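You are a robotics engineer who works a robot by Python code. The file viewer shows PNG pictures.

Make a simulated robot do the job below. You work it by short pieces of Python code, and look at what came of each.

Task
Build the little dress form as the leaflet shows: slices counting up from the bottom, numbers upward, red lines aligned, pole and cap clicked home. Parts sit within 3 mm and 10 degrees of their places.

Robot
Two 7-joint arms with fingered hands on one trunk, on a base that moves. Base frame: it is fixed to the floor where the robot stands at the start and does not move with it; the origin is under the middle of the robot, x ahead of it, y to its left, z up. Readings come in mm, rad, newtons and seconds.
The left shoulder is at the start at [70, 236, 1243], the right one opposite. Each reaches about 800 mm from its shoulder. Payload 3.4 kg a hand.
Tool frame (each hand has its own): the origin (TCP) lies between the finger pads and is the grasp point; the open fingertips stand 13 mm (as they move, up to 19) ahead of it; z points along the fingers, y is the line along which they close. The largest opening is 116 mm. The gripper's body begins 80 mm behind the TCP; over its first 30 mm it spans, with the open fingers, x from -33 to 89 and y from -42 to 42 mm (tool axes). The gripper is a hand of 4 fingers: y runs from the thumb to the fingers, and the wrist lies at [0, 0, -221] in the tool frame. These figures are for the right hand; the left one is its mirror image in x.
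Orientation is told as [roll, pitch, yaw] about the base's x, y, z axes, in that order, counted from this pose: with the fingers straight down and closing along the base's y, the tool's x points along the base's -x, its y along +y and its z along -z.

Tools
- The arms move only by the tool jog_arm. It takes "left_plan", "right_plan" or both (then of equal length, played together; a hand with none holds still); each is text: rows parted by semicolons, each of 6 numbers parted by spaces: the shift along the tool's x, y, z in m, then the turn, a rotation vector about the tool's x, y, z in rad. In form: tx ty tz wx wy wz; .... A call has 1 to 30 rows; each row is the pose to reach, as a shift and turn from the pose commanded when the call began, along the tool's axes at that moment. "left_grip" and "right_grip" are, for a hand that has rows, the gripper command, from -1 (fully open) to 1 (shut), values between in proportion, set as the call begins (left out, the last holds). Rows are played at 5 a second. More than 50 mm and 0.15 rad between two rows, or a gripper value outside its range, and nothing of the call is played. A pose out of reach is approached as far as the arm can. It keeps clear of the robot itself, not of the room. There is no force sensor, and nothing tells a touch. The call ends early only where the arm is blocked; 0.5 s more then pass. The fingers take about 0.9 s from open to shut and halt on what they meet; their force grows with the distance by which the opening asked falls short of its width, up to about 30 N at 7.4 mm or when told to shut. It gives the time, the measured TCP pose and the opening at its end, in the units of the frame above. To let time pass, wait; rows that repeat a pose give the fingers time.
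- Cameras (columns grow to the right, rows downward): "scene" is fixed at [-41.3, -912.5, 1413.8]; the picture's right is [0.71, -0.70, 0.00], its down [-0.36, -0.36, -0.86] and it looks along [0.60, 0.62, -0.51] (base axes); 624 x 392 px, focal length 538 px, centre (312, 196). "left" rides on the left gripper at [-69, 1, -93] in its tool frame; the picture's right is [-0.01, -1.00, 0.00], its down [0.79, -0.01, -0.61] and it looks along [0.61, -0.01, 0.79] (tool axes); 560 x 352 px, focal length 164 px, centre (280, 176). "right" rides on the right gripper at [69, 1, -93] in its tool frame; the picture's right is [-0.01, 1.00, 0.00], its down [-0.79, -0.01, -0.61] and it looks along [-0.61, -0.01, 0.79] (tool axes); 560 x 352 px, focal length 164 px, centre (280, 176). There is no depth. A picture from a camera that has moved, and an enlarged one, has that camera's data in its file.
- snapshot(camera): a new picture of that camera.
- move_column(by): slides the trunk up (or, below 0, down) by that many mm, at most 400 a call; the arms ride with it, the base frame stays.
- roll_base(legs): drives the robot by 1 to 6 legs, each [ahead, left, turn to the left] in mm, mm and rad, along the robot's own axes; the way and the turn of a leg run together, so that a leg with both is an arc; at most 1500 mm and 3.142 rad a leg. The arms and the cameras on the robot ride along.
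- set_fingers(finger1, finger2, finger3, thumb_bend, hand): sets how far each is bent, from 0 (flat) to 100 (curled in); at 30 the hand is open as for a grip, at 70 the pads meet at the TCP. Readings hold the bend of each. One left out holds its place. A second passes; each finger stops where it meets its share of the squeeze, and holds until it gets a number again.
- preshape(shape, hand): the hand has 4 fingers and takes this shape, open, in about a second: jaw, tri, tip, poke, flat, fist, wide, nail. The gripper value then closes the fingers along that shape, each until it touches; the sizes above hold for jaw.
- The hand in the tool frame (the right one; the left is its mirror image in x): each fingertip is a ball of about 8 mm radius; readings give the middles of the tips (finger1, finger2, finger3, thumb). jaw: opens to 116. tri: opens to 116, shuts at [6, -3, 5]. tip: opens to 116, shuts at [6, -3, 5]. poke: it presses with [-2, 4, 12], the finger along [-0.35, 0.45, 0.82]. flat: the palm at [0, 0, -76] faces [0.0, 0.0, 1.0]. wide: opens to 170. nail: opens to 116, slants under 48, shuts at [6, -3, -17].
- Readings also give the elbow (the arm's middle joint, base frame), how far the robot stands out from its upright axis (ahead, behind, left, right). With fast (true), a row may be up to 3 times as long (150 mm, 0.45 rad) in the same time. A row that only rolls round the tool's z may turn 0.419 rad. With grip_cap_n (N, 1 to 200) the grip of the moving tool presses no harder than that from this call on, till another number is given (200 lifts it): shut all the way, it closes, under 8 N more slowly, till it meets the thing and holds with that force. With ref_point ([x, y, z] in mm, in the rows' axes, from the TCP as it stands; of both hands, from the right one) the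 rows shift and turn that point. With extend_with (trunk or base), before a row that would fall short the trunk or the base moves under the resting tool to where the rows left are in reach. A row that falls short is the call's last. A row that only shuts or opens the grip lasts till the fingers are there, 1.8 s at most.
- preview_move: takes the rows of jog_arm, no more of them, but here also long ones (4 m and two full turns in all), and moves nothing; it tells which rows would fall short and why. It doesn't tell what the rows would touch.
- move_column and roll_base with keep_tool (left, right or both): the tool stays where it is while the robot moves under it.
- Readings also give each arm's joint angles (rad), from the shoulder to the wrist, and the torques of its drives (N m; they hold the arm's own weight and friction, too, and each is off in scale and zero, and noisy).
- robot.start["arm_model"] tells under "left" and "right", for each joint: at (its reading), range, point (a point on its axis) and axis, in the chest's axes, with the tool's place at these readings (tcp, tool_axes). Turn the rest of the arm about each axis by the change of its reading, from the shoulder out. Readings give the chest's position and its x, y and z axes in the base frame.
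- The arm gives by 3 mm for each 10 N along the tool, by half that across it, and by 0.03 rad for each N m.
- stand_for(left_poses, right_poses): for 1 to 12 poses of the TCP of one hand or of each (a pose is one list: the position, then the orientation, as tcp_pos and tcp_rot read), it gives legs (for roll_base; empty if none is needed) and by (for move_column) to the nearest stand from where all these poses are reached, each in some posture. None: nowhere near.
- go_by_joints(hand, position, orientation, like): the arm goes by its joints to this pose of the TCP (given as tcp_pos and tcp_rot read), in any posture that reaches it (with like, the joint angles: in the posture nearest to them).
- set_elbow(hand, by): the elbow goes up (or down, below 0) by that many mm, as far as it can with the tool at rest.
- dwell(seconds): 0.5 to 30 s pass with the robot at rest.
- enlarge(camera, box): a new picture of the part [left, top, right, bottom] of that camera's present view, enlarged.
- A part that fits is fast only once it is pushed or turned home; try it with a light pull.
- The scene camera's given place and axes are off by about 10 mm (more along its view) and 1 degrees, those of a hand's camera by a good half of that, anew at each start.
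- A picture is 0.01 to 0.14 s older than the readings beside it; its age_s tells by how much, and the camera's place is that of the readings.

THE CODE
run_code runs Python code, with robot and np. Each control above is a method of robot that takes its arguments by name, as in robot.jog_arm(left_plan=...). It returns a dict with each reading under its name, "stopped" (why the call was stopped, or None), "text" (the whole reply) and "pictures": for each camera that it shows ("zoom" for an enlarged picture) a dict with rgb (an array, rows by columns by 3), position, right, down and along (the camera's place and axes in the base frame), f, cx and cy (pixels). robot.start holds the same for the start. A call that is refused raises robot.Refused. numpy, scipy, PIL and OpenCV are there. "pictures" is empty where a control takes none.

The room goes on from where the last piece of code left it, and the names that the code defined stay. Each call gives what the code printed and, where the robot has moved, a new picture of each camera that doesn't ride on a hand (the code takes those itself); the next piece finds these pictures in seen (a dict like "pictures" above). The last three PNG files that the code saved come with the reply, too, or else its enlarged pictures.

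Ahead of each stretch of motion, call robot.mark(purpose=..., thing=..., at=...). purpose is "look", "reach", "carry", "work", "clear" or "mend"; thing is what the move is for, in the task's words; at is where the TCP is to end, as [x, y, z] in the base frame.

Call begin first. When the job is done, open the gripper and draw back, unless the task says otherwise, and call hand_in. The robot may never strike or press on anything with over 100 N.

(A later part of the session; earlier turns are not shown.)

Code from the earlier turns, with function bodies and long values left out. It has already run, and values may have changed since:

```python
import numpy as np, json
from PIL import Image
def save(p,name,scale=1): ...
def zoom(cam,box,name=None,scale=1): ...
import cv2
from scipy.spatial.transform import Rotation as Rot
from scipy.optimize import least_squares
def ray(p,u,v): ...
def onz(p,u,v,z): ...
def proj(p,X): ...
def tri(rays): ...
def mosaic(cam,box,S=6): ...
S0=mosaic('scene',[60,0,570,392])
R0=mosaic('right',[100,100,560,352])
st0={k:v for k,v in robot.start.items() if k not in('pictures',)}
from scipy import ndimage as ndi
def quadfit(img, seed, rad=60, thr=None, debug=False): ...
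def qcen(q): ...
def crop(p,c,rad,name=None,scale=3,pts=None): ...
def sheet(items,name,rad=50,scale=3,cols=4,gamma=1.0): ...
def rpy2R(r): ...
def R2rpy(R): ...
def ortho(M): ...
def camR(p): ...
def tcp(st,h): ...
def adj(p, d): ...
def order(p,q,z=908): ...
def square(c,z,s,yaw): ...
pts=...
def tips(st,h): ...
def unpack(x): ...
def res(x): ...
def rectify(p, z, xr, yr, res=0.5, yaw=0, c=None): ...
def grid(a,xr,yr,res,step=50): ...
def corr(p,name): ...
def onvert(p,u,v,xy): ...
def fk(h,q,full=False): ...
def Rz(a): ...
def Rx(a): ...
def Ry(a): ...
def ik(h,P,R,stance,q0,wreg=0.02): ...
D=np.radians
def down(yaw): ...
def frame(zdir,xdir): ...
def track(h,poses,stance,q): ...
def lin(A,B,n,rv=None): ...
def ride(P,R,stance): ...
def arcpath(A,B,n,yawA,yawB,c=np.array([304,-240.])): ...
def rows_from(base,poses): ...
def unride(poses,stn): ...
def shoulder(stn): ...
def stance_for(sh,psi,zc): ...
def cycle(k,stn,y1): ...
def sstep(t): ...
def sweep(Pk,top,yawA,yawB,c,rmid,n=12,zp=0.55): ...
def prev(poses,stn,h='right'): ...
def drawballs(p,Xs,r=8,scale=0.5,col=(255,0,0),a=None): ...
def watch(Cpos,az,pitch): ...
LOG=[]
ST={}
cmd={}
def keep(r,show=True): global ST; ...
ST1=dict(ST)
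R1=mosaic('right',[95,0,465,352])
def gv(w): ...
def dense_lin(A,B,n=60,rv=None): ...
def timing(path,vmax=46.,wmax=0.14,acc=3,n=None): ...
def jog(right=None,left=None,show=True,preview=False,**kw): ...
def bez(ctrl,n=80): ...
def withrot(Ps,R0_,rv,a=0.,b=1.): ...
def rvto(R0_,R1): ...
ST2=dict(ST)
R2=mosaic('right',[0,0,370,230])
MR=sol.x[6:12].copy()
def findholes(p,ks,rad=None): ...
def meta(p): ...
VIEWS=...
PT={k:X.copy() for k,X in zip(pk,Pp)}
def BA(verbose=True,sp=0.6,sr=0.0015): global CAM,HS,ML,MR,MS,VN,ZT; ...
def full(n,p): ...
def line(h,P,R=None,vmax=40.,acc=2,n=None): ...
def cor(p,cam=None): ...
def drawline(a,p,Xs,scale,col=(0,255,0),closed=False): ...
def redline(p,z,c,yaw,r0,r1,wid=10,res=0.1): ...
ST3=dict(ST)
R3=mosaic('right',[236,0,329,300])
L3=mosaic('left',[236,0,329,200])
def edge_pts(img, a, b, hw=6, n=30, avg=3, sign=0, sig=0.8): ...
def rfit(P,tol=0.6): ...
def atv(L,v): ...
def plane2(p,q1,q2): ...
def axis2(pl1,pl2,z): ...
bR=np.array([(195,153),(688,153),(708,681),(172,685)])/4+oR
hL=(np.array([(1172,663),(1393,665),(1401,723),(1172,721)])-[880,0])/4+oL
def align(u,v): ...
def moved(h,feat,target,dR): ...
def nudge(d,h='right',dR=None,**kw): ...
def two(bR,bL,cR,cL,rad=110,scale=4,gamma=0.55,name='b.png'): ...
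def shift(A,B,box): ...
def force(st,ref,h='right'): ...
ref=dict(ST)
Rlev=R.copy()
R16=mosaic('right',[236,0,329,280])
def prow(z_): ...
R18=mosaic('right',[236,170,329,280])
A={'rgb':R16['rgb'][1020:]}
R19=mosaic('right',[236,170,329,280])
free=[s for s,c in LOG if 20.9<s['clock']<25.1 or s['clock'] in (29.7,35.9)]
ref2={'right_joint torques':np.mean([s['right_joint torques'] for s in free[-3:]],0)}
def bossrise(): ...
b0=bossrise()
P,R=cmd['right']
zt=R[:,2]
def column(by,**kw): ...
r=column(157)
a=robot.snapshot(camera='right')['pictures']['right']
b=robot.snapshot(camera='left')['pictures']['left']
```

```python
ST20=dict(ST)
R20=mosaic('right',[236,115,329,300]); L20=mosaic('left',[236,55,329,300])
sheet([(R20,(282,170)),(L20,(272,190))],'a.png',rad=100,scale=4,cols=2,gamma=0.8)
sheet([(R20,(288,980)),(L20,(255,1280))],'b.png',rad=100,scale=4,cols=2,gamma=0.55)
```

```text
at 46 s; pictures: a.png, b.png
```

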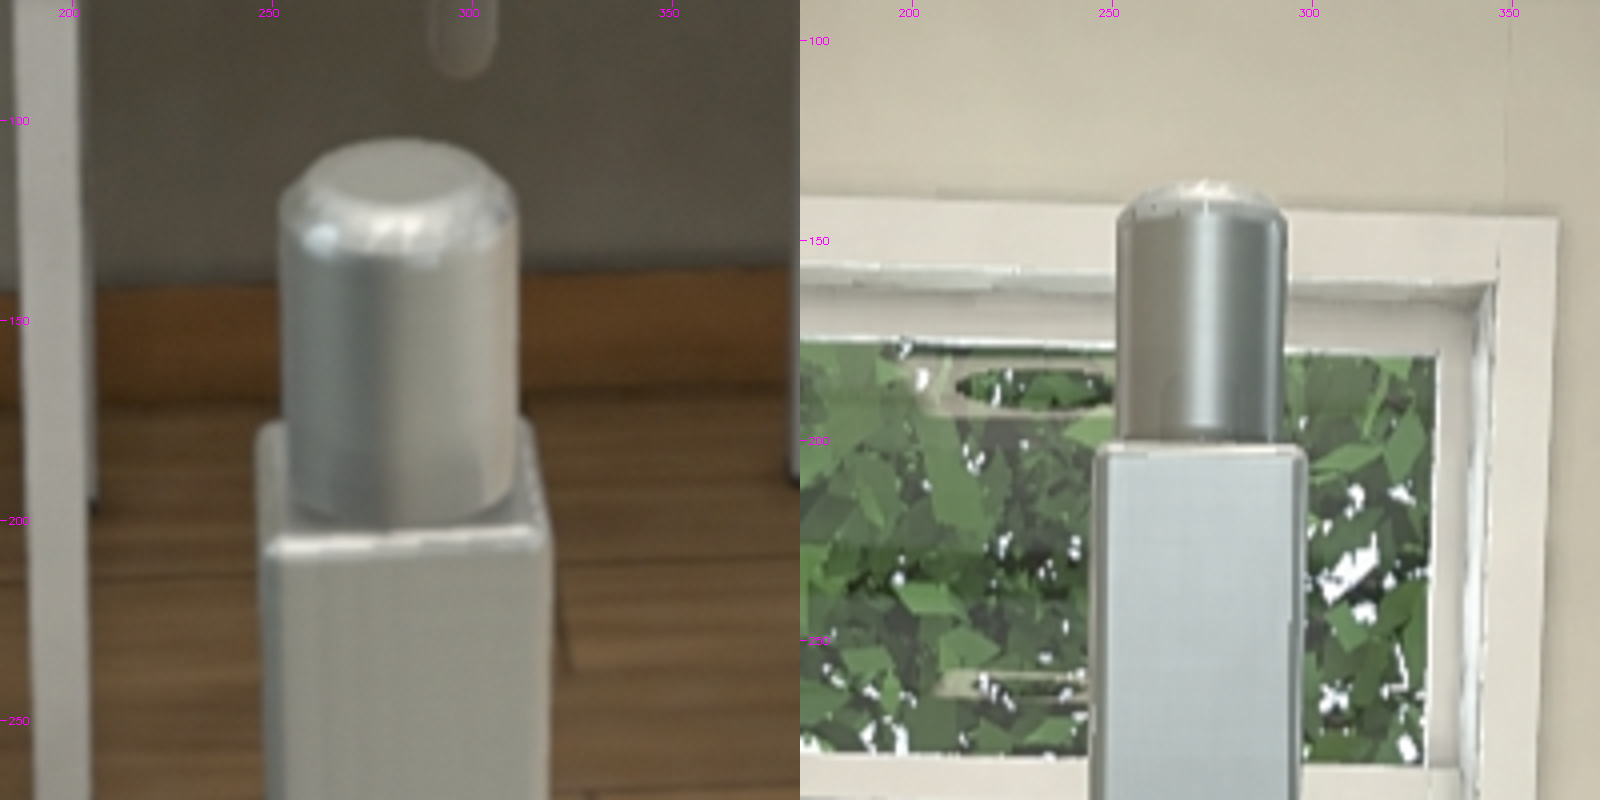

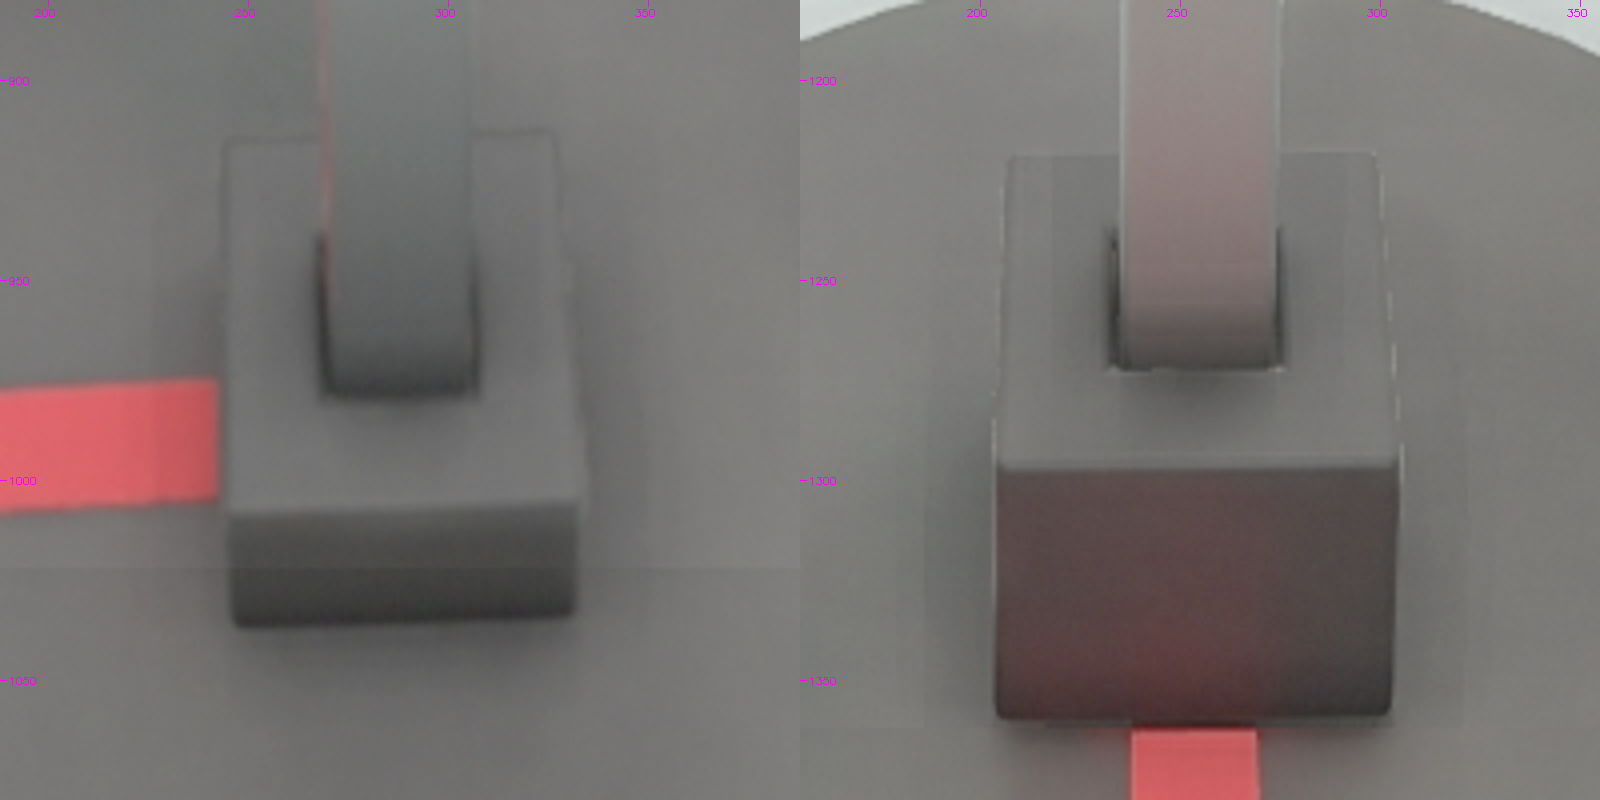

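```python
VIEWS.update({'R3':('right',meta(R3)),'L3':('left',meta(L3)),'R20':('right',meta(R20)),'L20':('left',meta(L20))})
pts['boss'].update({'R3':qcen(bR),'L3':qcen(hL),'R20':qcen(np.array([(225,140),(556,130),(582,503),(228,514)])/4+[188,880]),'L20':qcen(np.array([(210,155),(578,152),(600,466),(197,469)])/4+[155,1180])})
pts['tip']={'R20':(281.75,112.75),'L20':(272.7,138.3)}; PT['tip']=np.array([501,259.5,1176.])
BA()
r20=full('R20',R20); l20=full('L20',L20); tip=PT['tip']
print('shoulder',onvert(l20,272,201,tip[:2]-[5,0]),onvert(r20,283,204.5,tip[:2]-[0,5]))
print('peg dia',np.linalg.norm(onvert(l20,251,170,tip[:2])-onvert(l20,293.7,170,tip[:2])),np.linalg.norm(onvert(r20,252,150,tip[:2])-onvert(r20,311.7,150,tip[:2])))
print('pole',np.linalg.norm(onvert(l20,244.9,230,tip[:2]-[4.5,0])-onvert(l20,298.5,230,tip[:2]-[4.5,0])))
A_=onz(r20,249,206.7,1165);B_=onz(r20,317,203.7,1165); print('pole yaw',np.degrees(np.arctan((B_-A_)[1]/(B_-A_)[0])))
```

```text
rms 0.323113673130785 ZT 899.898928894786 0.5998368282170137 HS 10.733445248556462
[[ 4.043  0.982 -7.397  0.017  0.009 -0.012]
 [-0.924 -4.623  9.834  0.01  -0.009 -0.002]
 [-1.121  0.764  7.626 -0.001  0.008 -0.003]]
sd [[1.023 0.897 1.177 0.001 0.001 0.001]
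 [0.539 0.518 0.505 0.001 0.001 0.001]
 [0.828 0.613 0.629 0.002 0.002 0.002]]
R [ 0.381 -0.457  0.088  0.002 -0.001 -0.   ]
L [ 0.093 -0.24  -0.38   0.     0.    -0.   ]
R1 [ 0.305 -0.004  0.184 -0.     0.001  0.   ]
R2 [-0.044  0.443  0.054 -0.001  0.    -0.   ]
L2 [-0.293  0.136  0.007 -0.    -0.    -0.   ]
R3 [-0.696  0.119 -0.059 -0.    -0.001  0.   ]
L3 [ 0.064  0.228  0.009 -0.     0.     0.   ]
R20 [ 0.04  -0.167 -0.212 -0.     0.    -0.   ]
L20 [ 0.12  -0.113  0.406  0.     0.     0.   ]
{10: (435.5, -312.0, -2.9), 8: (517.0, -315.9, -2.8), 2: (680.1, -323.5, -2.8), 6: (430.7, -414.4, -2.9), 12: (512.2, -418.3, -2.7), 4: (593.7, -422.1, -2.5), 9: (675.2, -425.9, -2.4), 1: (507.4, -520.7, -2.6), 7: (588.8, -524.6, -2.5), 13: (670.3, -528.4, -2.8), 3: (420.9, -619.3, -2.7), 14: (502.4, -623.2, -2.8), 11: (583.9, -627.0, -2.5), 5: (665.5, -630.8, -2.7)}
trayNL [ 390.4 -249.   893.1] [0.4 0.5 0.6]
trayNR [ 370.4 -677.3  893.4] [0.6 0.7 0.7]
leafFR [ 580.8 -163.4  891.6] [1.1 1.  1. ]
leafBR [ 769.3 -180.9  883.1] [1.5 1.1 1.1]
sleeve [ 738.9 -370.2  937.9] [1.1 0.7 0.8]
neck [ 740.7 -332.1  909.4] [1.1 0.7 0.9]
dish [ 598.2 -320.   892.1] [0.9 0.7 0.9]
boss [499.3 259.5 916.3] [0.5 0.8 0.6]
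foot [ 724.2 -679.7  904.5] [0.6 0.7 0.7]
tip [ 499.6  259.2 1177.7] [0.6 0.9 0.6]
shoulder [ 494.621  259.641 1166.349] [ 499.174  254.258 1166.67 ]
peg dia 7.992317541862288 8.14286284728665
pole 9.975426264123845
pole yaw -1.5914579012166528
at 46 s; pictures: none, as the robot has not moved
```

```python
SH=np.array([280.,-243.])
def leaf_clear(rows):
    # rough smallest gap between hand envelope and leaflet board
    best=1e9
    loc=np.array([[x,y,z_] for x,y,z_ in [(48,0,14),(-48,0,14),(35,45,14),(35,-45,14),(-35,45,14),(-35,-45,14),(33,60,-30),(33,-60,-30),(-33,60,-30),(-33,-60,-30),(92,25,-80),(92,-25,-80),(92,0,-120),(-60,0,-100),(0,0,-221)]],float)
    u=np.linspace(0,1,15)[:,None]; v=np.linspace(0,1,25)[None,:]
    Bd=np.stack([580.5+139*u+21*v,-172-13*u+429*v,879+270*u+0*v],-1).reshape(-1,3)
    for P,R in rows:
        W=P+loc@R.T; best=min(best,np.linalg.norm(W[:,None]-Bd[None],axis=2).min())
    return best
P0,R0_=cmd['right']; G=np.array([598.2,-320,902.5]); Rg=down(D(-2.8))
Ps=bez([P0,[500,80,1165],[545,-170,1120],G+[-5,5,110],G+[0,0,50],G],160)
path=withrot(Ps,R0_,rvto(R0_,Rg),0.05,0.85); rows=timing(path,acc=4); print(len(rows),leaf_clear(rows))
for P,R in rows[::2]+rows[-2:]: print(P.round(),'wrist',(P+R@[0,0,-221]).round())
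print(jog(rows,preview=True))
```

```text
22 56.459700849348124
[ 495.  208. 1164.] wrist [ 474.  -12. 1165.]
[ 498.  161. 1163.] wrist [ 488.  -60. 1176.]
[ 504.   94. 1158.] wrist [ 524. -121. 1208.]
[ 513.   26. 1150.] wrist [ 556. -172. 1238.]
[ 523.  -40. 1138.] wrist [ 581. -212. 1264.]
[ 536. -105. 1122.] wrist [ 598. -244. 1282.]
[ 550. -168. 1100.] wrist [ 607. -269. 1288.]
[ 566. -228. 1070.] wrist [ 607. -288. 1279.]
[ 582. -280. 1030.] wrist [ 599. -301. 1249.]
[ 596. -316.  965.] wrist [ 596. -316. 1186.]
[ 598. -320.  912.] wrist [ 598. -320. 1133.]
[ 598. -320.  912.] wrist [ 598. -320. 1133.]
[ 598. -320.  902.] wrist [ 598. -320. 1124.]
every row is in reach
right fingertips at the last pose, as now bent (base frame): [[582.0, -277.0, 898.0], [620.0, -279.0, 898.0], [616.0, -363.0, 898.0], [578.0, -361.0, 898.0]]
at 46 s; pictures: scene
```

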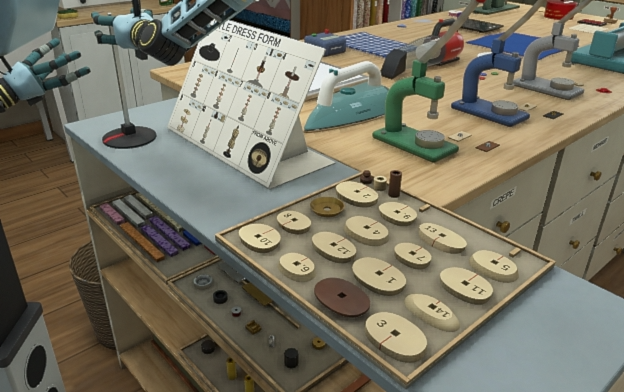

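```python
robot.mark(purpose='reach',thing='dish',at=[598,-320,902])
r=jog(rows); print(r['right_fingertips'])
Rd=zoom('right',[187,105,373,222],'a.png',2)
bx=proj(dict(cor(S0,'scene'),f=538.5,cx=312,cy=196),G)
b=zoom('scene',[bx[0]-52,bx[1]-40,bx[0]+52,bx[1]+25.3],'b.png',2)
```

```text
t 51.1 stopped None chest [65.6, -126.9, 1398.1]
right [597.5, -320.5, 901.7] [ 0.   0.  -2.7] open 68.3 q [  60.   94. -118.   98.  -99.   32.  147.] elbow [477.0, -434.6, 1383.3] err [-0.7 -0.5 -0.8] [-0.   -0.    0.11]
left [397.9, 267.0, 1098.4] [-179.7  -70.   175.3] open 115.8 q [  23.   32.  -64.   77. -150.  -47.  -81.] elbow [-71.2, 250.7, 1174.6] err [-0.7 -0.1 -0.6] [-0.09  0.02  0.17]
[[19.6, 41.6, 4.4], [-18.4, 42.2, 4.6], [-18.2, -41.8, 5.7], [19.5, -41.7, 4.6]]
at 51 s; pictures: scene, a.png, b.png
```

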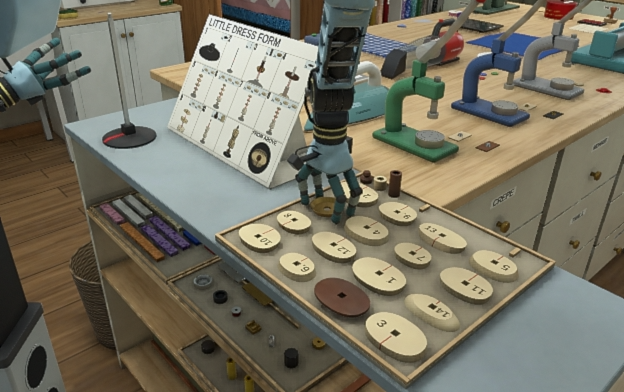

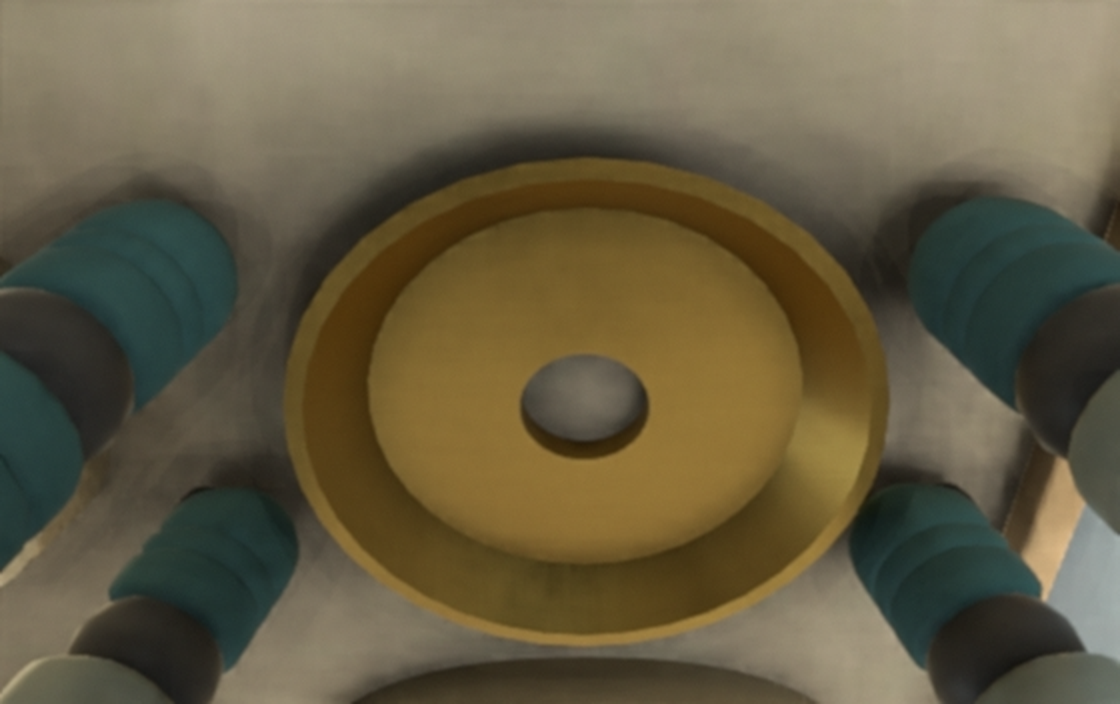

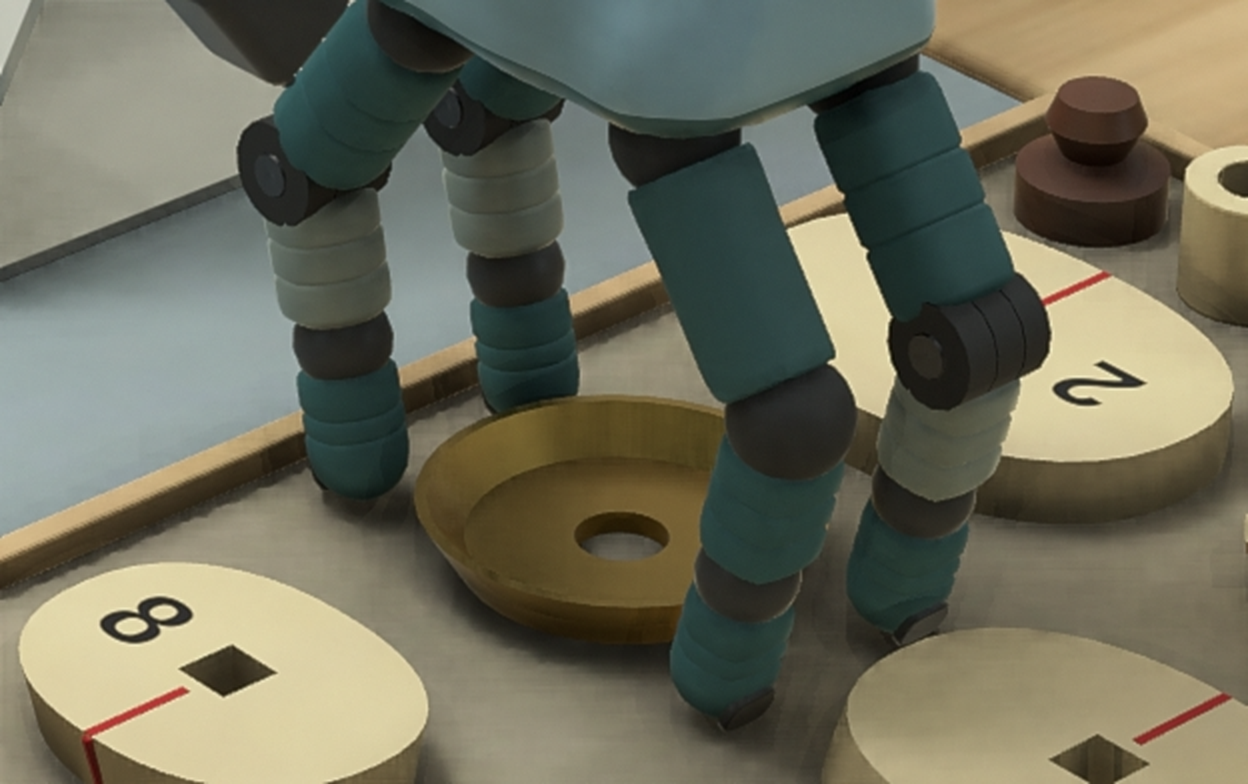

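```python
STd=dict(ST)
samples=[(st0,R0),(ST1,R1),(ST2,R2),(ST3,R3),(ST20,R20),(STd,Rd)]
def toolcam():
    global CT,RT
    o=[];rs=[]
    for s,p in samples:
        P,Rm=tcp(s,'right'); o.append(Rm.T@(p['position']-P)); rs.append(Rm.T@camR(p))
    o=np.array(o); m=adj({'position':o.mean(0),**dict(zip(('right','down','along'),ortho(np.mean(rs,0)).T))},MR)
    CT,RT=m['position'],camR(m); return o.mean(0),o.std(0)
print(toolcam(),CT,RT.T)
def intool(p): return dict(p,position=CT,right=RT[:,0],down=RT[:,1],along=RT[:,2])
r=jog([cmd['right']],right_grip=1.0,grip_cap_n=12); print(r['right_fingertips'])
Rd2=zoom('right',[187,105,373,222],'a.png',2)
```

```text
(array([ 67.959,   0.84 , -94.123]), array([0.771, 1.112, 0.752])) [ 65.667  -0.107 -83.503] [[-0.013  1.     0.008]
 [-0.8   -0.005 -0.599]
 [-0.599 -0.014  0.8  ]]
t 52.7 stopped None chest [65.6, -127.0, 1398.1]
right [597.5, -320.5, 901.6] [ 0.   0.1 -2.8] open 48.1 q [  60.   94. -118.   98.  -99.   32.  147.] elbow [477.0, -434.6, 1383.3] err [-0.7 -0.5 -0.9] [0.   0.06 0.05]
left [397.9, 266.9, 1098.5] [-179.9  -70.   175.3] open 115.8 q [  23.   32.  -64.   77. -150.  -47.  -81.] elbow [-71.2, 250.7, 1174.6] err [-0.7 -0.2 -0.5] [-0.05  0.02  0.06]
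[[18.7, 30.8, 3.6], [-18.0, 33.4, 5.1], [-18.7, -33.2, 4.1], [18.7, -30.6, 4.3]]
at 53 s; pictures: scene, a.png
```

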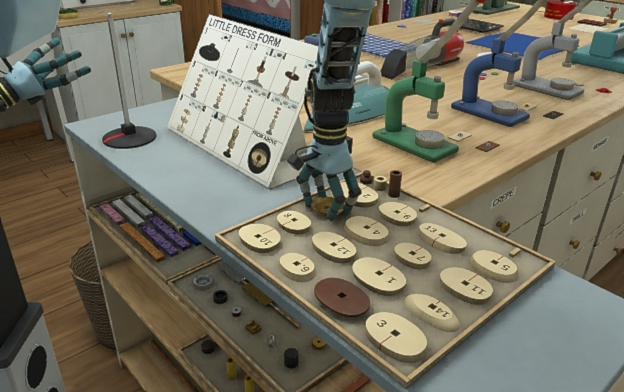

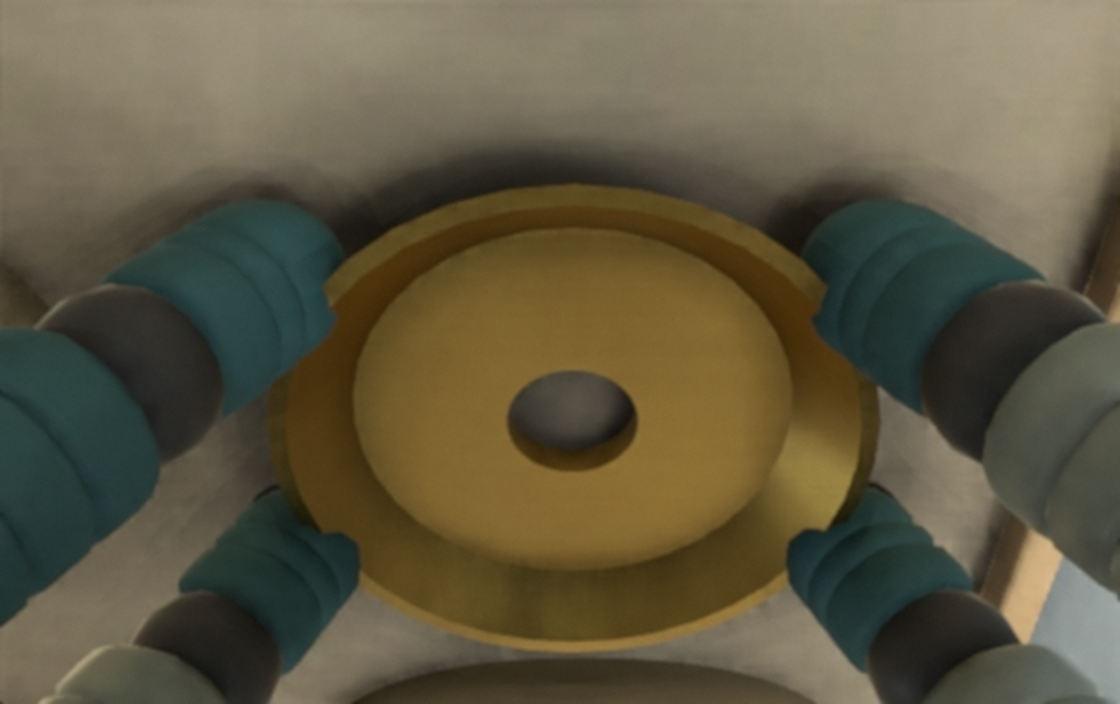

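```python
def curve_edges(img,uv,hw=6,sig=0.9,closed=True,tang=None):
    t=(np.roll(uv,-1,0)-np.roll(uv,1,0)) if tang is None else tang
    t=t/np.linalg.norm(t,axis=1,keepdims=True); nn=np.c_[-t[:,1],t[:,0]]
    s=np.arange(-hw,hw+.01,0.25); acc=0
    for k in (-1.5,0,1.5):
        G=uv[:,None]+s[None,:,None]*nn[:,None]+k*t[:,None]-0.5
        acc=acc+cv2.remap(img,G[...,0].astype(np.float32),G[...,1].astype(np.float32),cv2.INTER_CUBIC,borderMode=cv2.BORDER_REPLICATE).astype(float)
    g=np.linalg.norm(ndi.gaussian_filter1d(acc/3,sig*4,axis=1,order=1,mode='nearest'),axis=2)*4
    i=np.argmax(g[:,2:-2],1)+2; j=np.arange(len(uv)); d=(g[j,i-1]-g[j,i+1])/(2*(g[j,i-1]-2*g[j,i]+g[j,i+1])-1e-12)
    return uv+(s[i]+np.clip(d,-1,1)*0.25)[:,None]*nn,nn,g[j,i]
def fit_edges(p,model,x0,hws=(10,5,3),prior=None,gmin=2.0):
    # model(x)-> list of closed 3D curves
    x=np.array(x0,float)
    for hw in hws:
        E=[curve_edges(p['rgb'],proj(p,c),hw) for c in model(x)]
        def f(y):
            r=[((proj(p,c)-e)*n).sum(1)*(g>gmin) for c,(e,n,g) in zip(model(y),E)]
            if prior is not None: r.append(prior(y))
            return np.concatenate(r)
        s=least_squares(f,x,loss='cauchy',f_scale=0.4,x_scale='jac'); x=s.x
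    return x,np.median(np.abs(s.fun))
def circ(r,z,n=90): th=np.linspace(0,2*np.pi,n,endpoint=False); return np.c_[r*np.cos(th),r*np.sin(th),np.full(n,float(z))]
def place(c,x): return c@Rot.from_rotvec(x[3:6]).as_matrix().T+x[:3]
def overlay(p,curves,name=None,scale=2):
    a=cv2.resize(p['rgb'],None,fx=scale,fy=scale,interpolation=cv2.INTER_CUBIC)
    for c in curves: drawline(a,p,c,scale,closed=True)
    if name: Image.fromarray(a).save(name)
    return a
t1=intool(Rd); zf=902.0-892.1
print(onz(t1,585/2,406/2,zf),onz(t1,369/2,385/2,zf),onz(t1,803/2,385/2,zf),onz(t1,520/2,406/2,zf),onz(t1,650/2,406/2,zf))
c0=onz(t1,585/2,406/2,zf)
def dm(x): return [circ(x[2],zf)+[x[0],x[1],0],circ(x[3],zf)+[x[0],x[1],0],circ(x[4],x[5])+[x[0],x[1],0]]
xd,e=fit_edges(t1,dm,[c0[0],c0[1],7.5,25,32.5,2],(8,4,2)); print(xd,e); overlay(t1,dm(xd),'a.png')
DISH=[circ(xd[2],0),circ(xd[3],0),circ(xd[4],xd[5]-zf)]
t2=intool(Rd2)
xh,e=fit_edges(t2,lambda x:[place(c,x) for c in DISH],[xd[0]-1,0,zf-1,0,0.05,0],(8,5,3,2),prior=lambda y:[y[5]*100]); print(xh[:3],np.degrees(xh[3:]),e); overlay(t2,[place(c,xh) for c in DISH],'b.png')
```

```text
[-1.201  1.188  9.9  ] [  1.929 -23.617   9.9  ] [ 1.584 26.098  9.9  ] [-1.151 -6.38   9.9  ] [-1.252  8.746  9.9  ]
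[-1.622  1.136  7.526 25.073 33.095  2.847] 0.09955957852007442
[-2.268 -0.289  8.009] [0.077 2.772 0.   ] 0.0948575537853444
at 53 s; pictures: a.png, b.png
```

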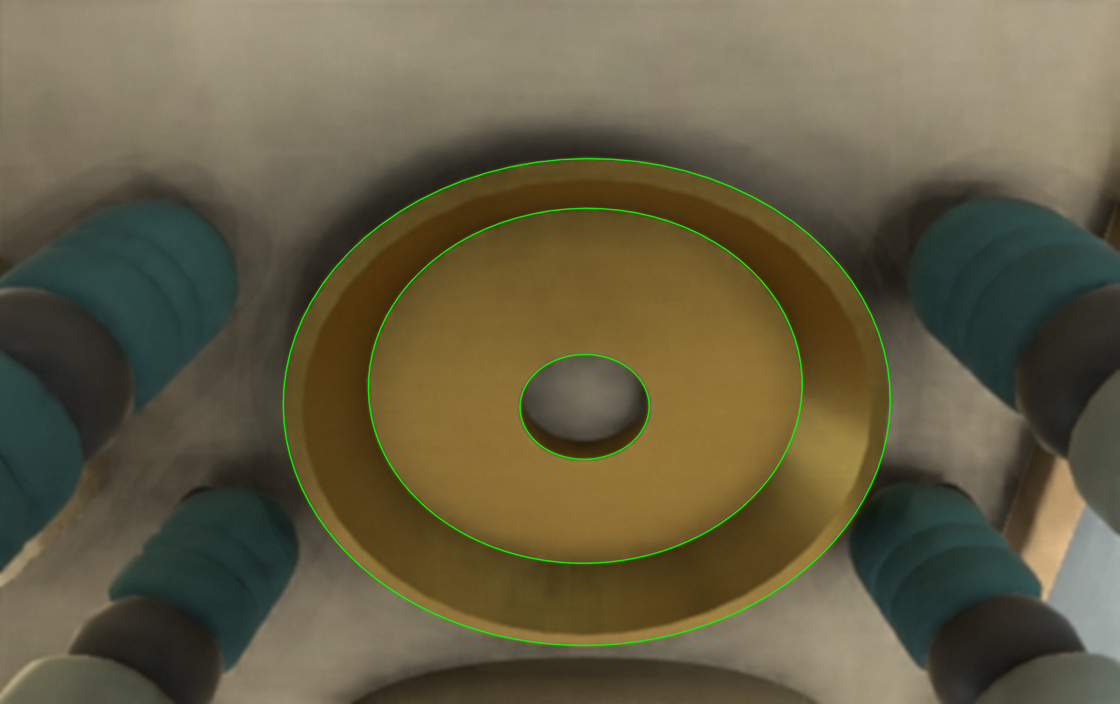

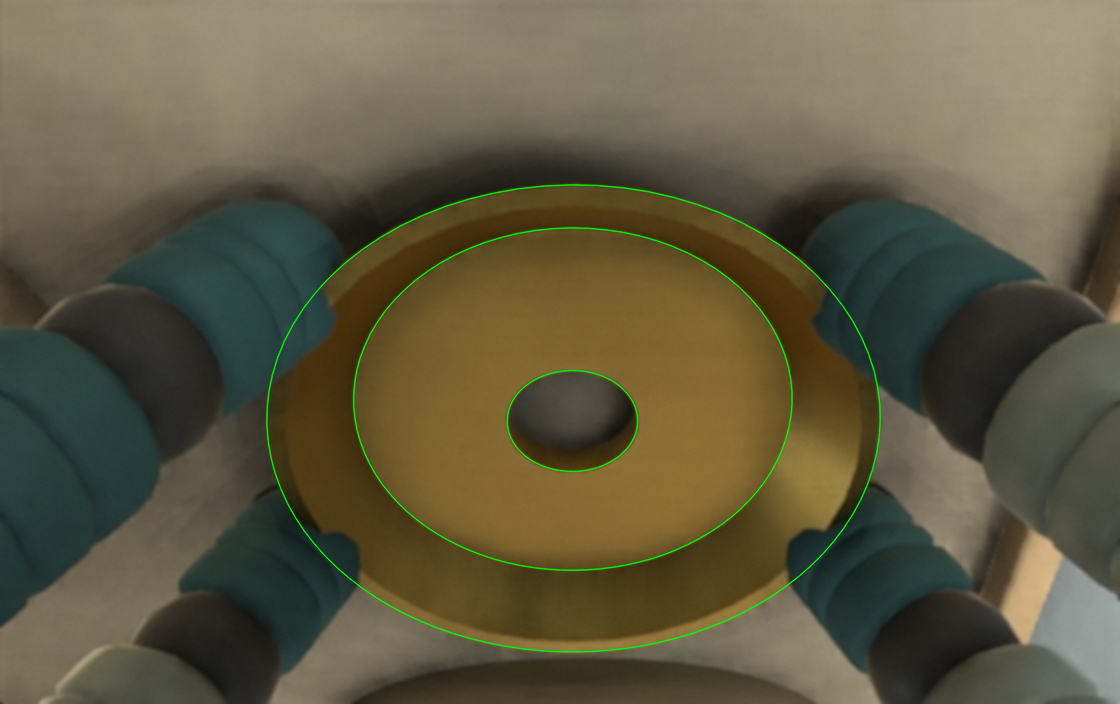

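```python
TIP=np.array([499.6,259.2,1177.7]); ZSH=1166.4; PYAW=D(-2.8)
OFF=np.array([-0.3,-0.7,0.2])   # where the TCP lands, less where it is told
def hand_for(xh,under,Rpart,Wpos):
    # xh: part pose in tool (pos, rotvec); under: point in part frame that goes to Wpos; Rpart: wanted part axes in the base frame
    Rp=Rot.from_rotvec(xh[3:6]).as_matrix(); R=Rpart@Rp.T; f=xh[:3]+Rp@np.array(under,float)
    return np.array(Wpos,float)-R@f-OFF,R
def yawof(R): return np.arctan2(-R[1,0],-R[0,0])
def swing(A,B,dyaw,pick_first=True,rb=1.0,a=0.08,b=0.9):
    Pk,Tp=(A[0],B[0]) if pick_first else (B[0],A[0])
    th=np.degrees(np.arctan2(*(Pk[:2]-SH)[::-1]))
    ctrl=[Pk,Pk+[0,0,55],Pk+[0,0,130]]
    if th<-30: ctrl+=[[SH[0]+400*rb,-340,1170]]
    elif Pk[0]<560: ctrl+=[[SH[0]+360*rb,-280,1150]]
    ctrl+=[[SH[0]+355*rb,-50,1245],Tp+[10,-25,45],Tp+[0,0,22],Tp]
    Ps=bez(ctrl,200)
    if not pick_first: Ps=Ps[::-1]
    s=np.r_[0,np.cumsum(np.linalg.norm(np.diff(Ps,axis=0),axis=1))]; s/=s[-1]
    tilt=rvto(Rz(dyaw)@A[1],B[1]); u=np.clip((s-a)/(b-a),0,1)
    return [(p,Rot.from_rotvec(tilt*t).as_matrix()@Rz(dyaw*t)@A[1]) for p,t in zip(Ps,u)]
def wrap(a,c): return (a-c+np.pi)%(2*np.pi)-np.pi+c
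Ht=hand_for(xh,[0,0,4],down(PYAW+D(90)),TIP+[0,0,6]); print(Ht[0],np.degrees(R2rpy(Ht[1])))
rows=timing(swing(cmd['right'],Ht,wrap(yawof(Ht[1])-yawof(cmd['right'][1]),D(90))),acc=3.5); print(len(rows),leaf_clear(rows))
print(np.array([P for P,R in rows]).round().tolist())
print(jog(rows,preview=True))
```

```text
[ 499.492  257.264 1195.39 ] [ 0.077 -2.772 87.198]
20 35.719460623632216
[[598.0, -320.0, 914.0], [598.0, -319.0, 938.0], [599.0, -315.0, 975.0], [601.0, -298.0, 1017.0], [605.0, -271.0, 1054.0], [609.0, -239.0, 1087.0], [612.0, -205.0, 1117.0], [614.0, -168.0, 1144.0], [615.0, -130.0, 1169.0], [613.0, -90.0, 1191.0], [608.0, -48.0, 1209.0], [599.0, -5.0, 1222.0], [587.0, 38.0, 1232.0], [573.0, 81.0, 1237.0], [557.0, 124.0, 1239.0], [539.0, 166.0, 1238.0], [521.0, 208.0, 1233.0], [506.0, 241.0, 1223.0], [500.0, 256.0, 1206.0], [499.0, 257.0, 1195.0]]
every row is in reach
right fingertips at the last pose, as now bent (base frame): [[467.0, 240.0, 1190.0], [467.0, 278.0, 1191.0], [533.0, 275.0, 1192.0], [528.0, 237.0, 1190.0]]
at 53 s; pictures: scene
```

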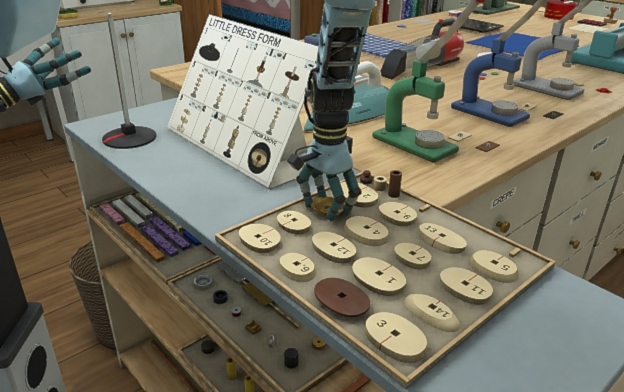

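```python
robot.mark(purpose='carry',thing='dish',at=[499,257,1195])
r=jog(rows)
SB=proj(dict(cor(S0,'scene'),f=538.5,cx=312,cy=196),TIP); print(SB)
BOXS=[SB[0]-52,0,SB[0]+52,65.33]; BOXL=[235,42,328.33,100.67]; BOXR=[187,105,373,222]
def look3(name='a.png'):
    Rr=zoom('right',BOXR); Ll=zoom('left',BOXL); Ss=zoom('scene',BOXS)
    a=np.vstack([np.hstack([Rr['rgb'],Ll['rgb']]),np.pad(Ss['rgb'],((0,0),(0,1120-624),(0,0)))])
    Image.fromarray(a).resize((1680,1116),Image.BICUBIC).save(name)
    return Rr,Ll,Ss
Rr,Ll,Ss=look3()
```

```text
t 57.3 stopped None chest [66.5, -123.1, 1400.2]
right [500.6, 260.8, 1195.5] [ 0.1 -2.8 87.2] open 45.8 q [ 88.  10. -83.  58. -96.  92.  96.] elbow [486.6, -56.6, 1398.7] err [1.1 3.5 0.1] [-0.02 -0.02  0.01]
left [396.2, 268.6, 1097.9] [-179.6  -70.1  175.2] open 115.8 q [  23.   32.  -64.   76. -151.  -47.  -81.] elbow [-70.9, 252.2, 1180.5] err [-2.4  1.5 -1.1] [-0.14  0.08  0.16]
[109.442  12.674]
at 57 s; pictures: scene, a.png
```

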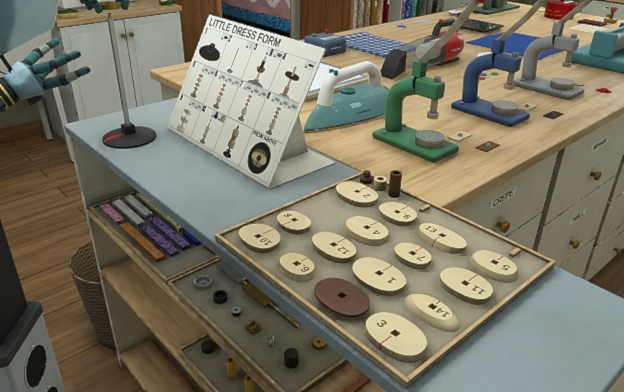

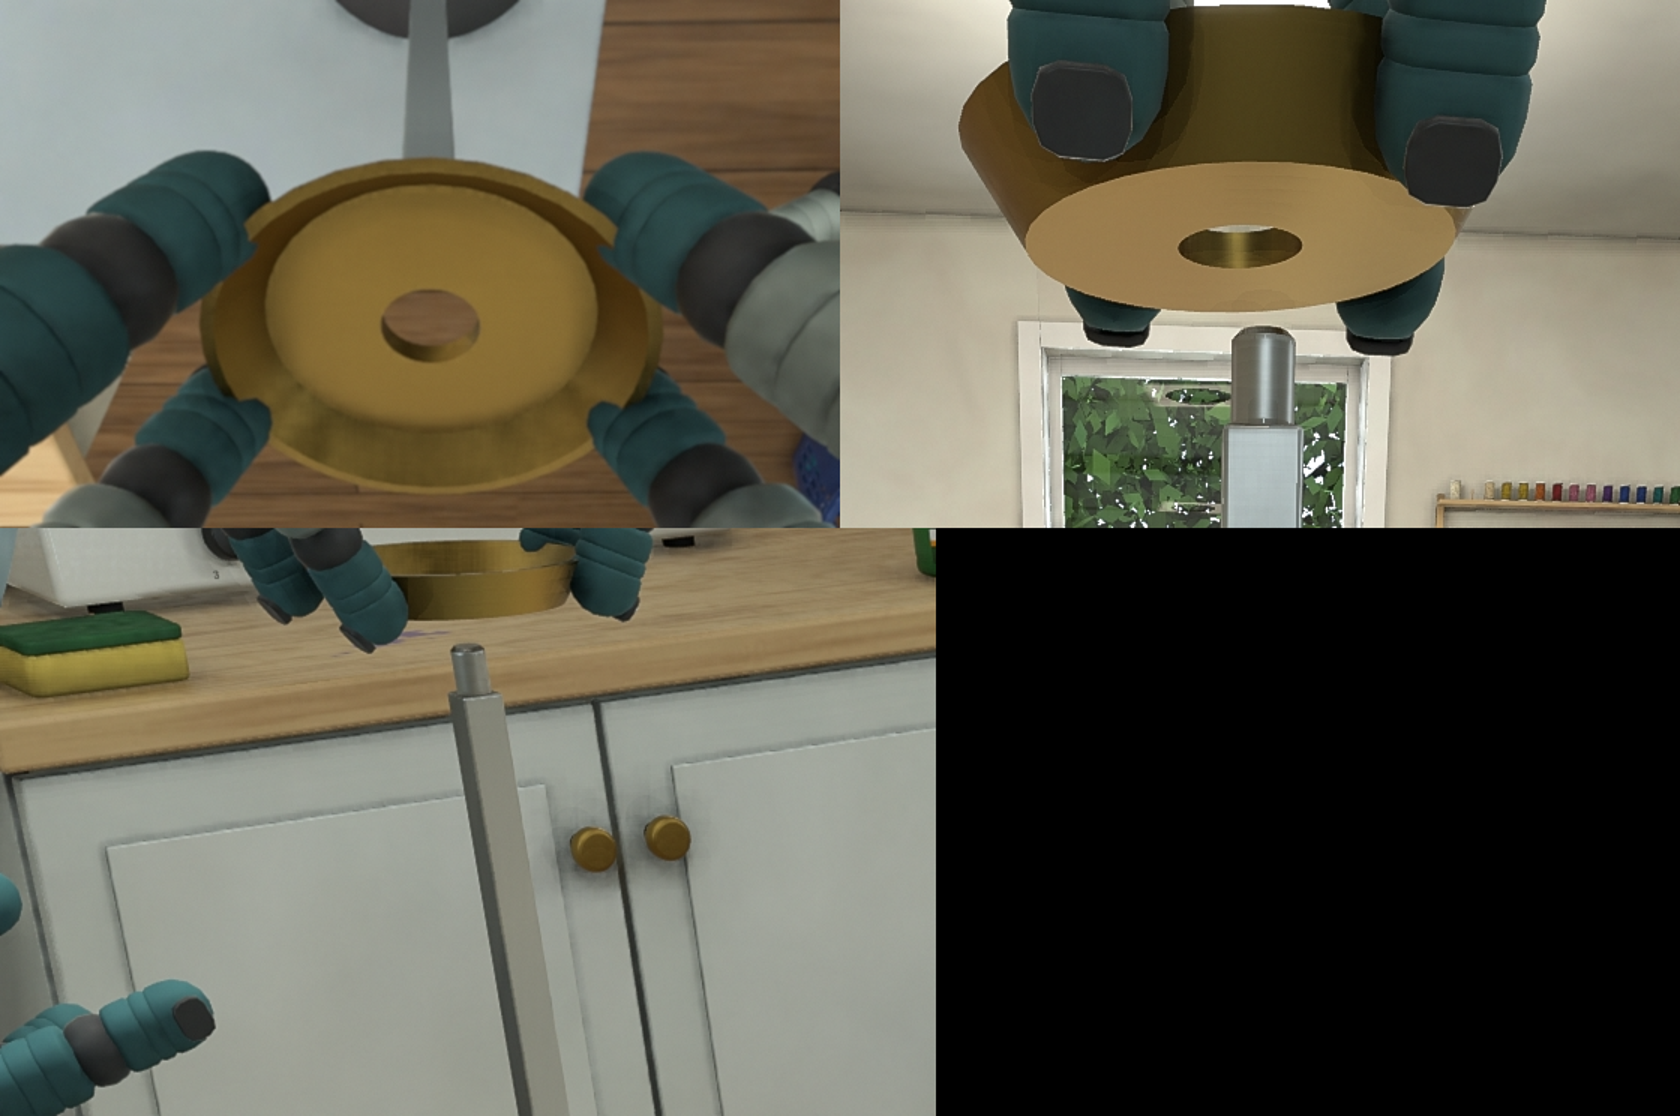

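```python
_ce=curve_edges
def curve_edges(img,uv,hw=6,sig=0.9): return _ce(img,uv,hw,sig,tang=np.gradient(uv,axis=0))
def seg(a,b,n=20): return np.linspace(np.array(a,float),np.array(b,float),n)
def pole_curves(campos,c,zlo,zhi,peg=True,top=True):
    # silhouettes of the pole seen from campos; c = xy of its axis
    v=np.r_[c-campos[:2],0]; v/=np.linalg.norm(v); lat=np.array([-v[1],v[0],0]); C=np.r_[c,0]; out=[]
    cs=square(np.zeros(2),0,10-1.6,PYAW); o=cs@lat
    for k,sg in ((np.argmax(o+0.02*-(cs@v)),1),(np.argmin(o+0.02*(cs@v)),-1)):
        e=C+cs[k]+sg*0.8*lat; out.append(seg(e+[0,0,zlo],e+[0,0,zhi],30))
    if peg:
        for sg in (1,-1): out.append(seg(C+sg*4*lat+[0,0,ZSH+2],C+sg*4*lat+[0,0,TIP[2]-2.5],14))
    if top: out.append(seg(C-4.5*v+3.5*lat+[0,0,ZSH-0.15],C-4.5*v-3.5*lat+[0,0,ZSH-0.15],14))
    return out
def locL(p,peg=True,zlo=ZSH-11,dy0=None):
    # left picture, its camera shifted so that the pole stands at TIP
    p=cor(p,'left'); cs=pole_curves(p['position'],TIP[:2],zlo,ZSH-2,peg)
    best=None
    g=ndi.gaussian_gradient_magnitude(p['rgb'].astype(float).mean(2),1.0); allc=np.vstack(cs)
    for dy in np.arange(-2.5,2.6,0.15):
        for dz in np.arange(-2.4,2.5,0.2):
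            uv=proj(p,allc+[0,dy,dz])-0.5; s=np.minimum(ndi.map_coordinates(g,uv.T[::-1],order=1),12).sum()
            if best is None or s>best[0]: best=(s,dy,dz)
    x,e=fit_edges(p,lambda x:[c+[0,x[0],x[1]] for c in cs],best[1:],(2.5,2))
    return dict(p,position=p['position']-[0,x[0],x[1]]),x,e,cs
lp,dl,e,cs=locL(Ll); print(dl,e)
tr=intool(Rr)
xh,e=fit_edges(tr,lambda x:[place(c,x) for c in DISH],[-3,0,5,0,0.08,0],(14,9,5,3,2),prior=lambda y:[y[5]*100]); print('in hand',xh[:3],np.degrees(xh[3:]),e)
Pm,Rm=tcp(ST,'right'); Rw=Rm@Rot.from_rotvec(xh[3:]).as_matrix(); U=Pm+Rm@place(np.array([0,0,4.]),xh); print('by readings',U-TIP,'lean',np.degrees(Rw[:2,2]))
# pole shaft in the right picture
def wcam(P,R,p): Rc=R@RT; return dict(p,position=P+R@CT,right=Rc[:,0],down=Rc[:,1],along=Rc[:,2])
wr=wcam(Pm,Rm,Rr); cr=pole_curves(wr['position'],TIP[:2],960,1060,False,False)
xr,e=fit_edges(wr,lambda x:[c+[x[0],0,0] for c in cr],[0],(8,4,2)); print('pole appears shifted',xr,e)
U1=U-[xr[0],0,0]
cu=[circ(7.53,0)@Rw.T,circ(27,0)@Rw.T]
u0=onvert(lp,(1240-840)/1.5,246/1.5,U1[:2]); 
xl,e=fit_edges(lp,lambda x:[circ(7.53,0)@Rw.T+[U1[0],x[0],x[1]],circ(x[2],0)@Rw.T+[U1[0],x[0],x[1]]],[(ray(lp,(1240-840)/1.5,246/1.5)[0]+ray(lp,(1240-840)/1.5,246/1.5)[1]*(U1[0]-lp['position'][0])/ray(lp,(1240-840)/1.5,246/1.5)[1][0])[1],u0[2],26],(6,4,2)); U2=np.r_[U1[0],xl[:2]]
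print('under-hole less tip',U2-TIP,xl[2],e)
A=overlay(lp,cs+[circ(7.53,0)@Rw.T+U2,circ(xl[2],0)@Rw.T+U2],scale=1.5); B_=overlay(tr,[place(c,xh) for c in DISH],scale=1.5)
for c in cr: drawline(B_,wr,c+[xr[0],0,0],1.5)
Image.fromarray(np.hstack([B_,A])).save('a.png')
```

```text
[-0.538  0.883] 0.3001779619041012
in hand [-2.982 -0.126  6.371] [-1.4    4.915  0.007] 0.19234823478949356
by readings [1.17  4.728 7.583] lean [-1.56  -2.091]
pole appears shifted [1.187] 1.0819731926801879
under-hole less tip [-0.017  3.029  9.023] 26.20608928090091 0.22263709355028993
at 57 s; pictures: a.png
```

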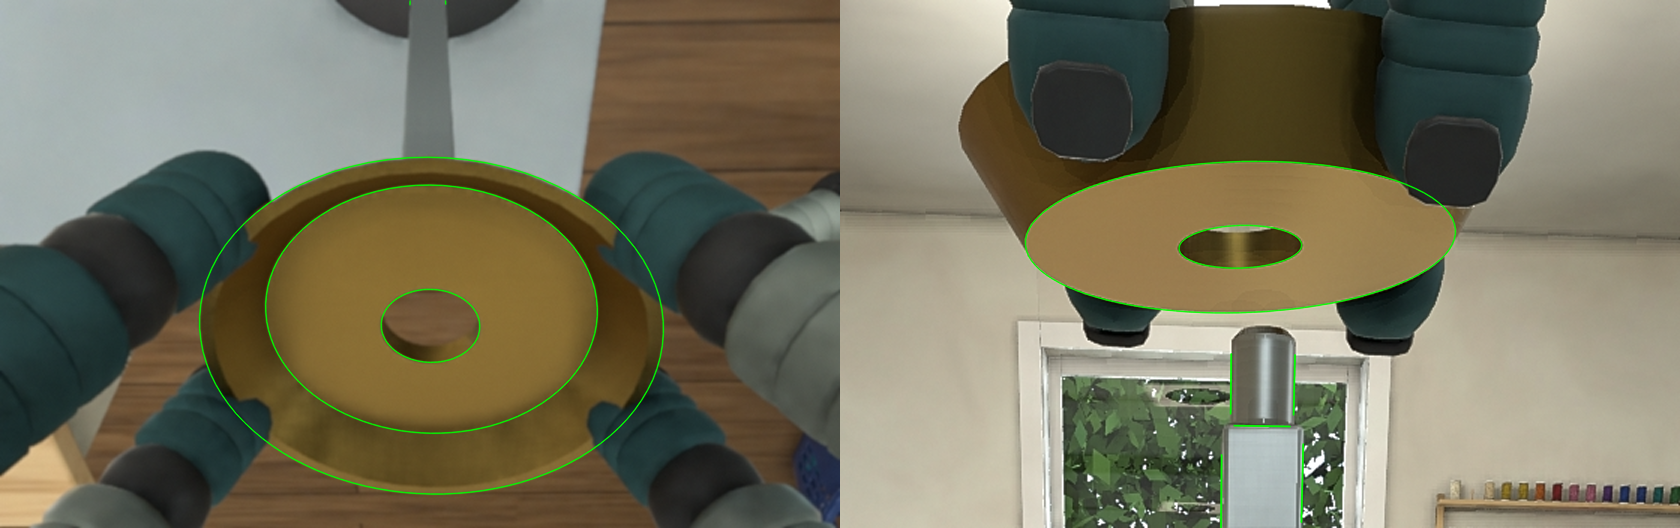

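```python
cr=pole_curves(wr['position'],TIP[:2],1070,1118,False,False)
xr,e=fit_edges(wr,lambda x:[c+[x[0],0,0] for c in cr],[0],(8,4,2)); print('pole appears shifted',xr,e)
U2[0]=U[0]-xr[0]; print(U2-TIP)
B_=overlay(tr,[],scale=2)
for c in cr: drawline(B_,wr,c+[xr[0],0,0],2)
Image.fromarray(B_[:300,400:800]).resize((800,600)).save('a.png')
dR=align(Rw[:,2],np.array([0,0,-1.])); print(np.degrees(Rot.from_matrix(dR).as_rotvec()))
Pn,Rn=moved('right',U2,np.r_[TIP[:2],ZSH+3.0],dR); print(Pn,Pn-cmd['right'][0])
```

```text
pole appears shifted [1.157] 0.44008924951773204
[0.013 3.029 9.023]
[ 2.092 -1.56   0.   ]
[ 499.246  253.922 1177.873] [ -0.246  -3.342 -17.517]
at 57 s; pictures: a.png
```

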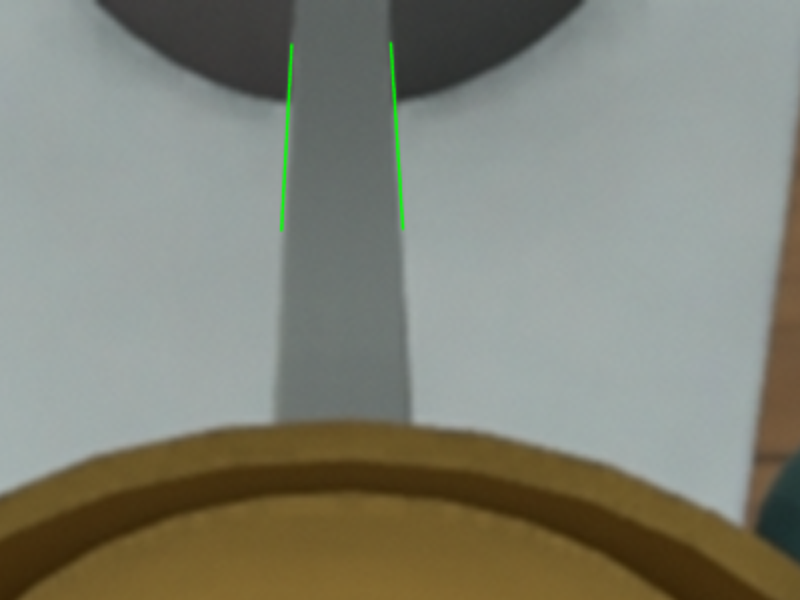

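```python
def dive(Pn,Rn,free,vmax=10,acc=1.0):
    # sideways and turning corrections are done within the first `free` mm of the way down
    P0,R0_=cmd['right']; dz=P0[2]-Pn[2]; out=[]; rv=rvto(R0_,Rn)
    for t in np.linspace(0,1,60):
        u=np.sin(min(1,t*dz/max(free,1e-3))*np.pi/2)
        out.append((np.r_[P0[:2]+(Pn[:2]-P0[:2])*u,P0[2]-dz*t],Rot.from_rotvec(rv*u).as_matrix()@R0_))
    return timing(out,vmax=vmax,wmax=0.05,acc=acc)
rows=dive(Pn,Rn,5,vmax=7); print([(P-Pn).round(1).tolist() for P,R in rows])
robot.mark(purpose='carry',thing='dish',at=[499,254,1178])
r=jog(rows)
Rr,Ll,Ss=look3()
```

```text
[[0.1, 1.4, 15.5], [0.0, 0.0, 9.9], [0.0, 0.0, 3.7], [0.0, 0.0, 0.0]]
t 59.3 stopped None chest [66.5, -123.1, 1400.2]
right [500.3, 254.3, 1180.3] [-1.2 -4.8 87.3] open 45.7 q [ 86.  14. -84.  65. -98.  89. 100.] elbow [497.5, -73.2, 1385.0] err [1.1 0.4 2.4] [-0.11  0.19 -0.02]
left [396.2, 268.7, 1097.9] [-179.6  -70.1  175.2] open 115.8 q [  23.   32.  -64.   76. -151.  -47.  -81.] elbow [-70.9, 252.2, 1180.5] err [-2.4  1.6 -1.1] [-0.14  0.08  0.16]
at 59 s; pictures: scene, a.png
```

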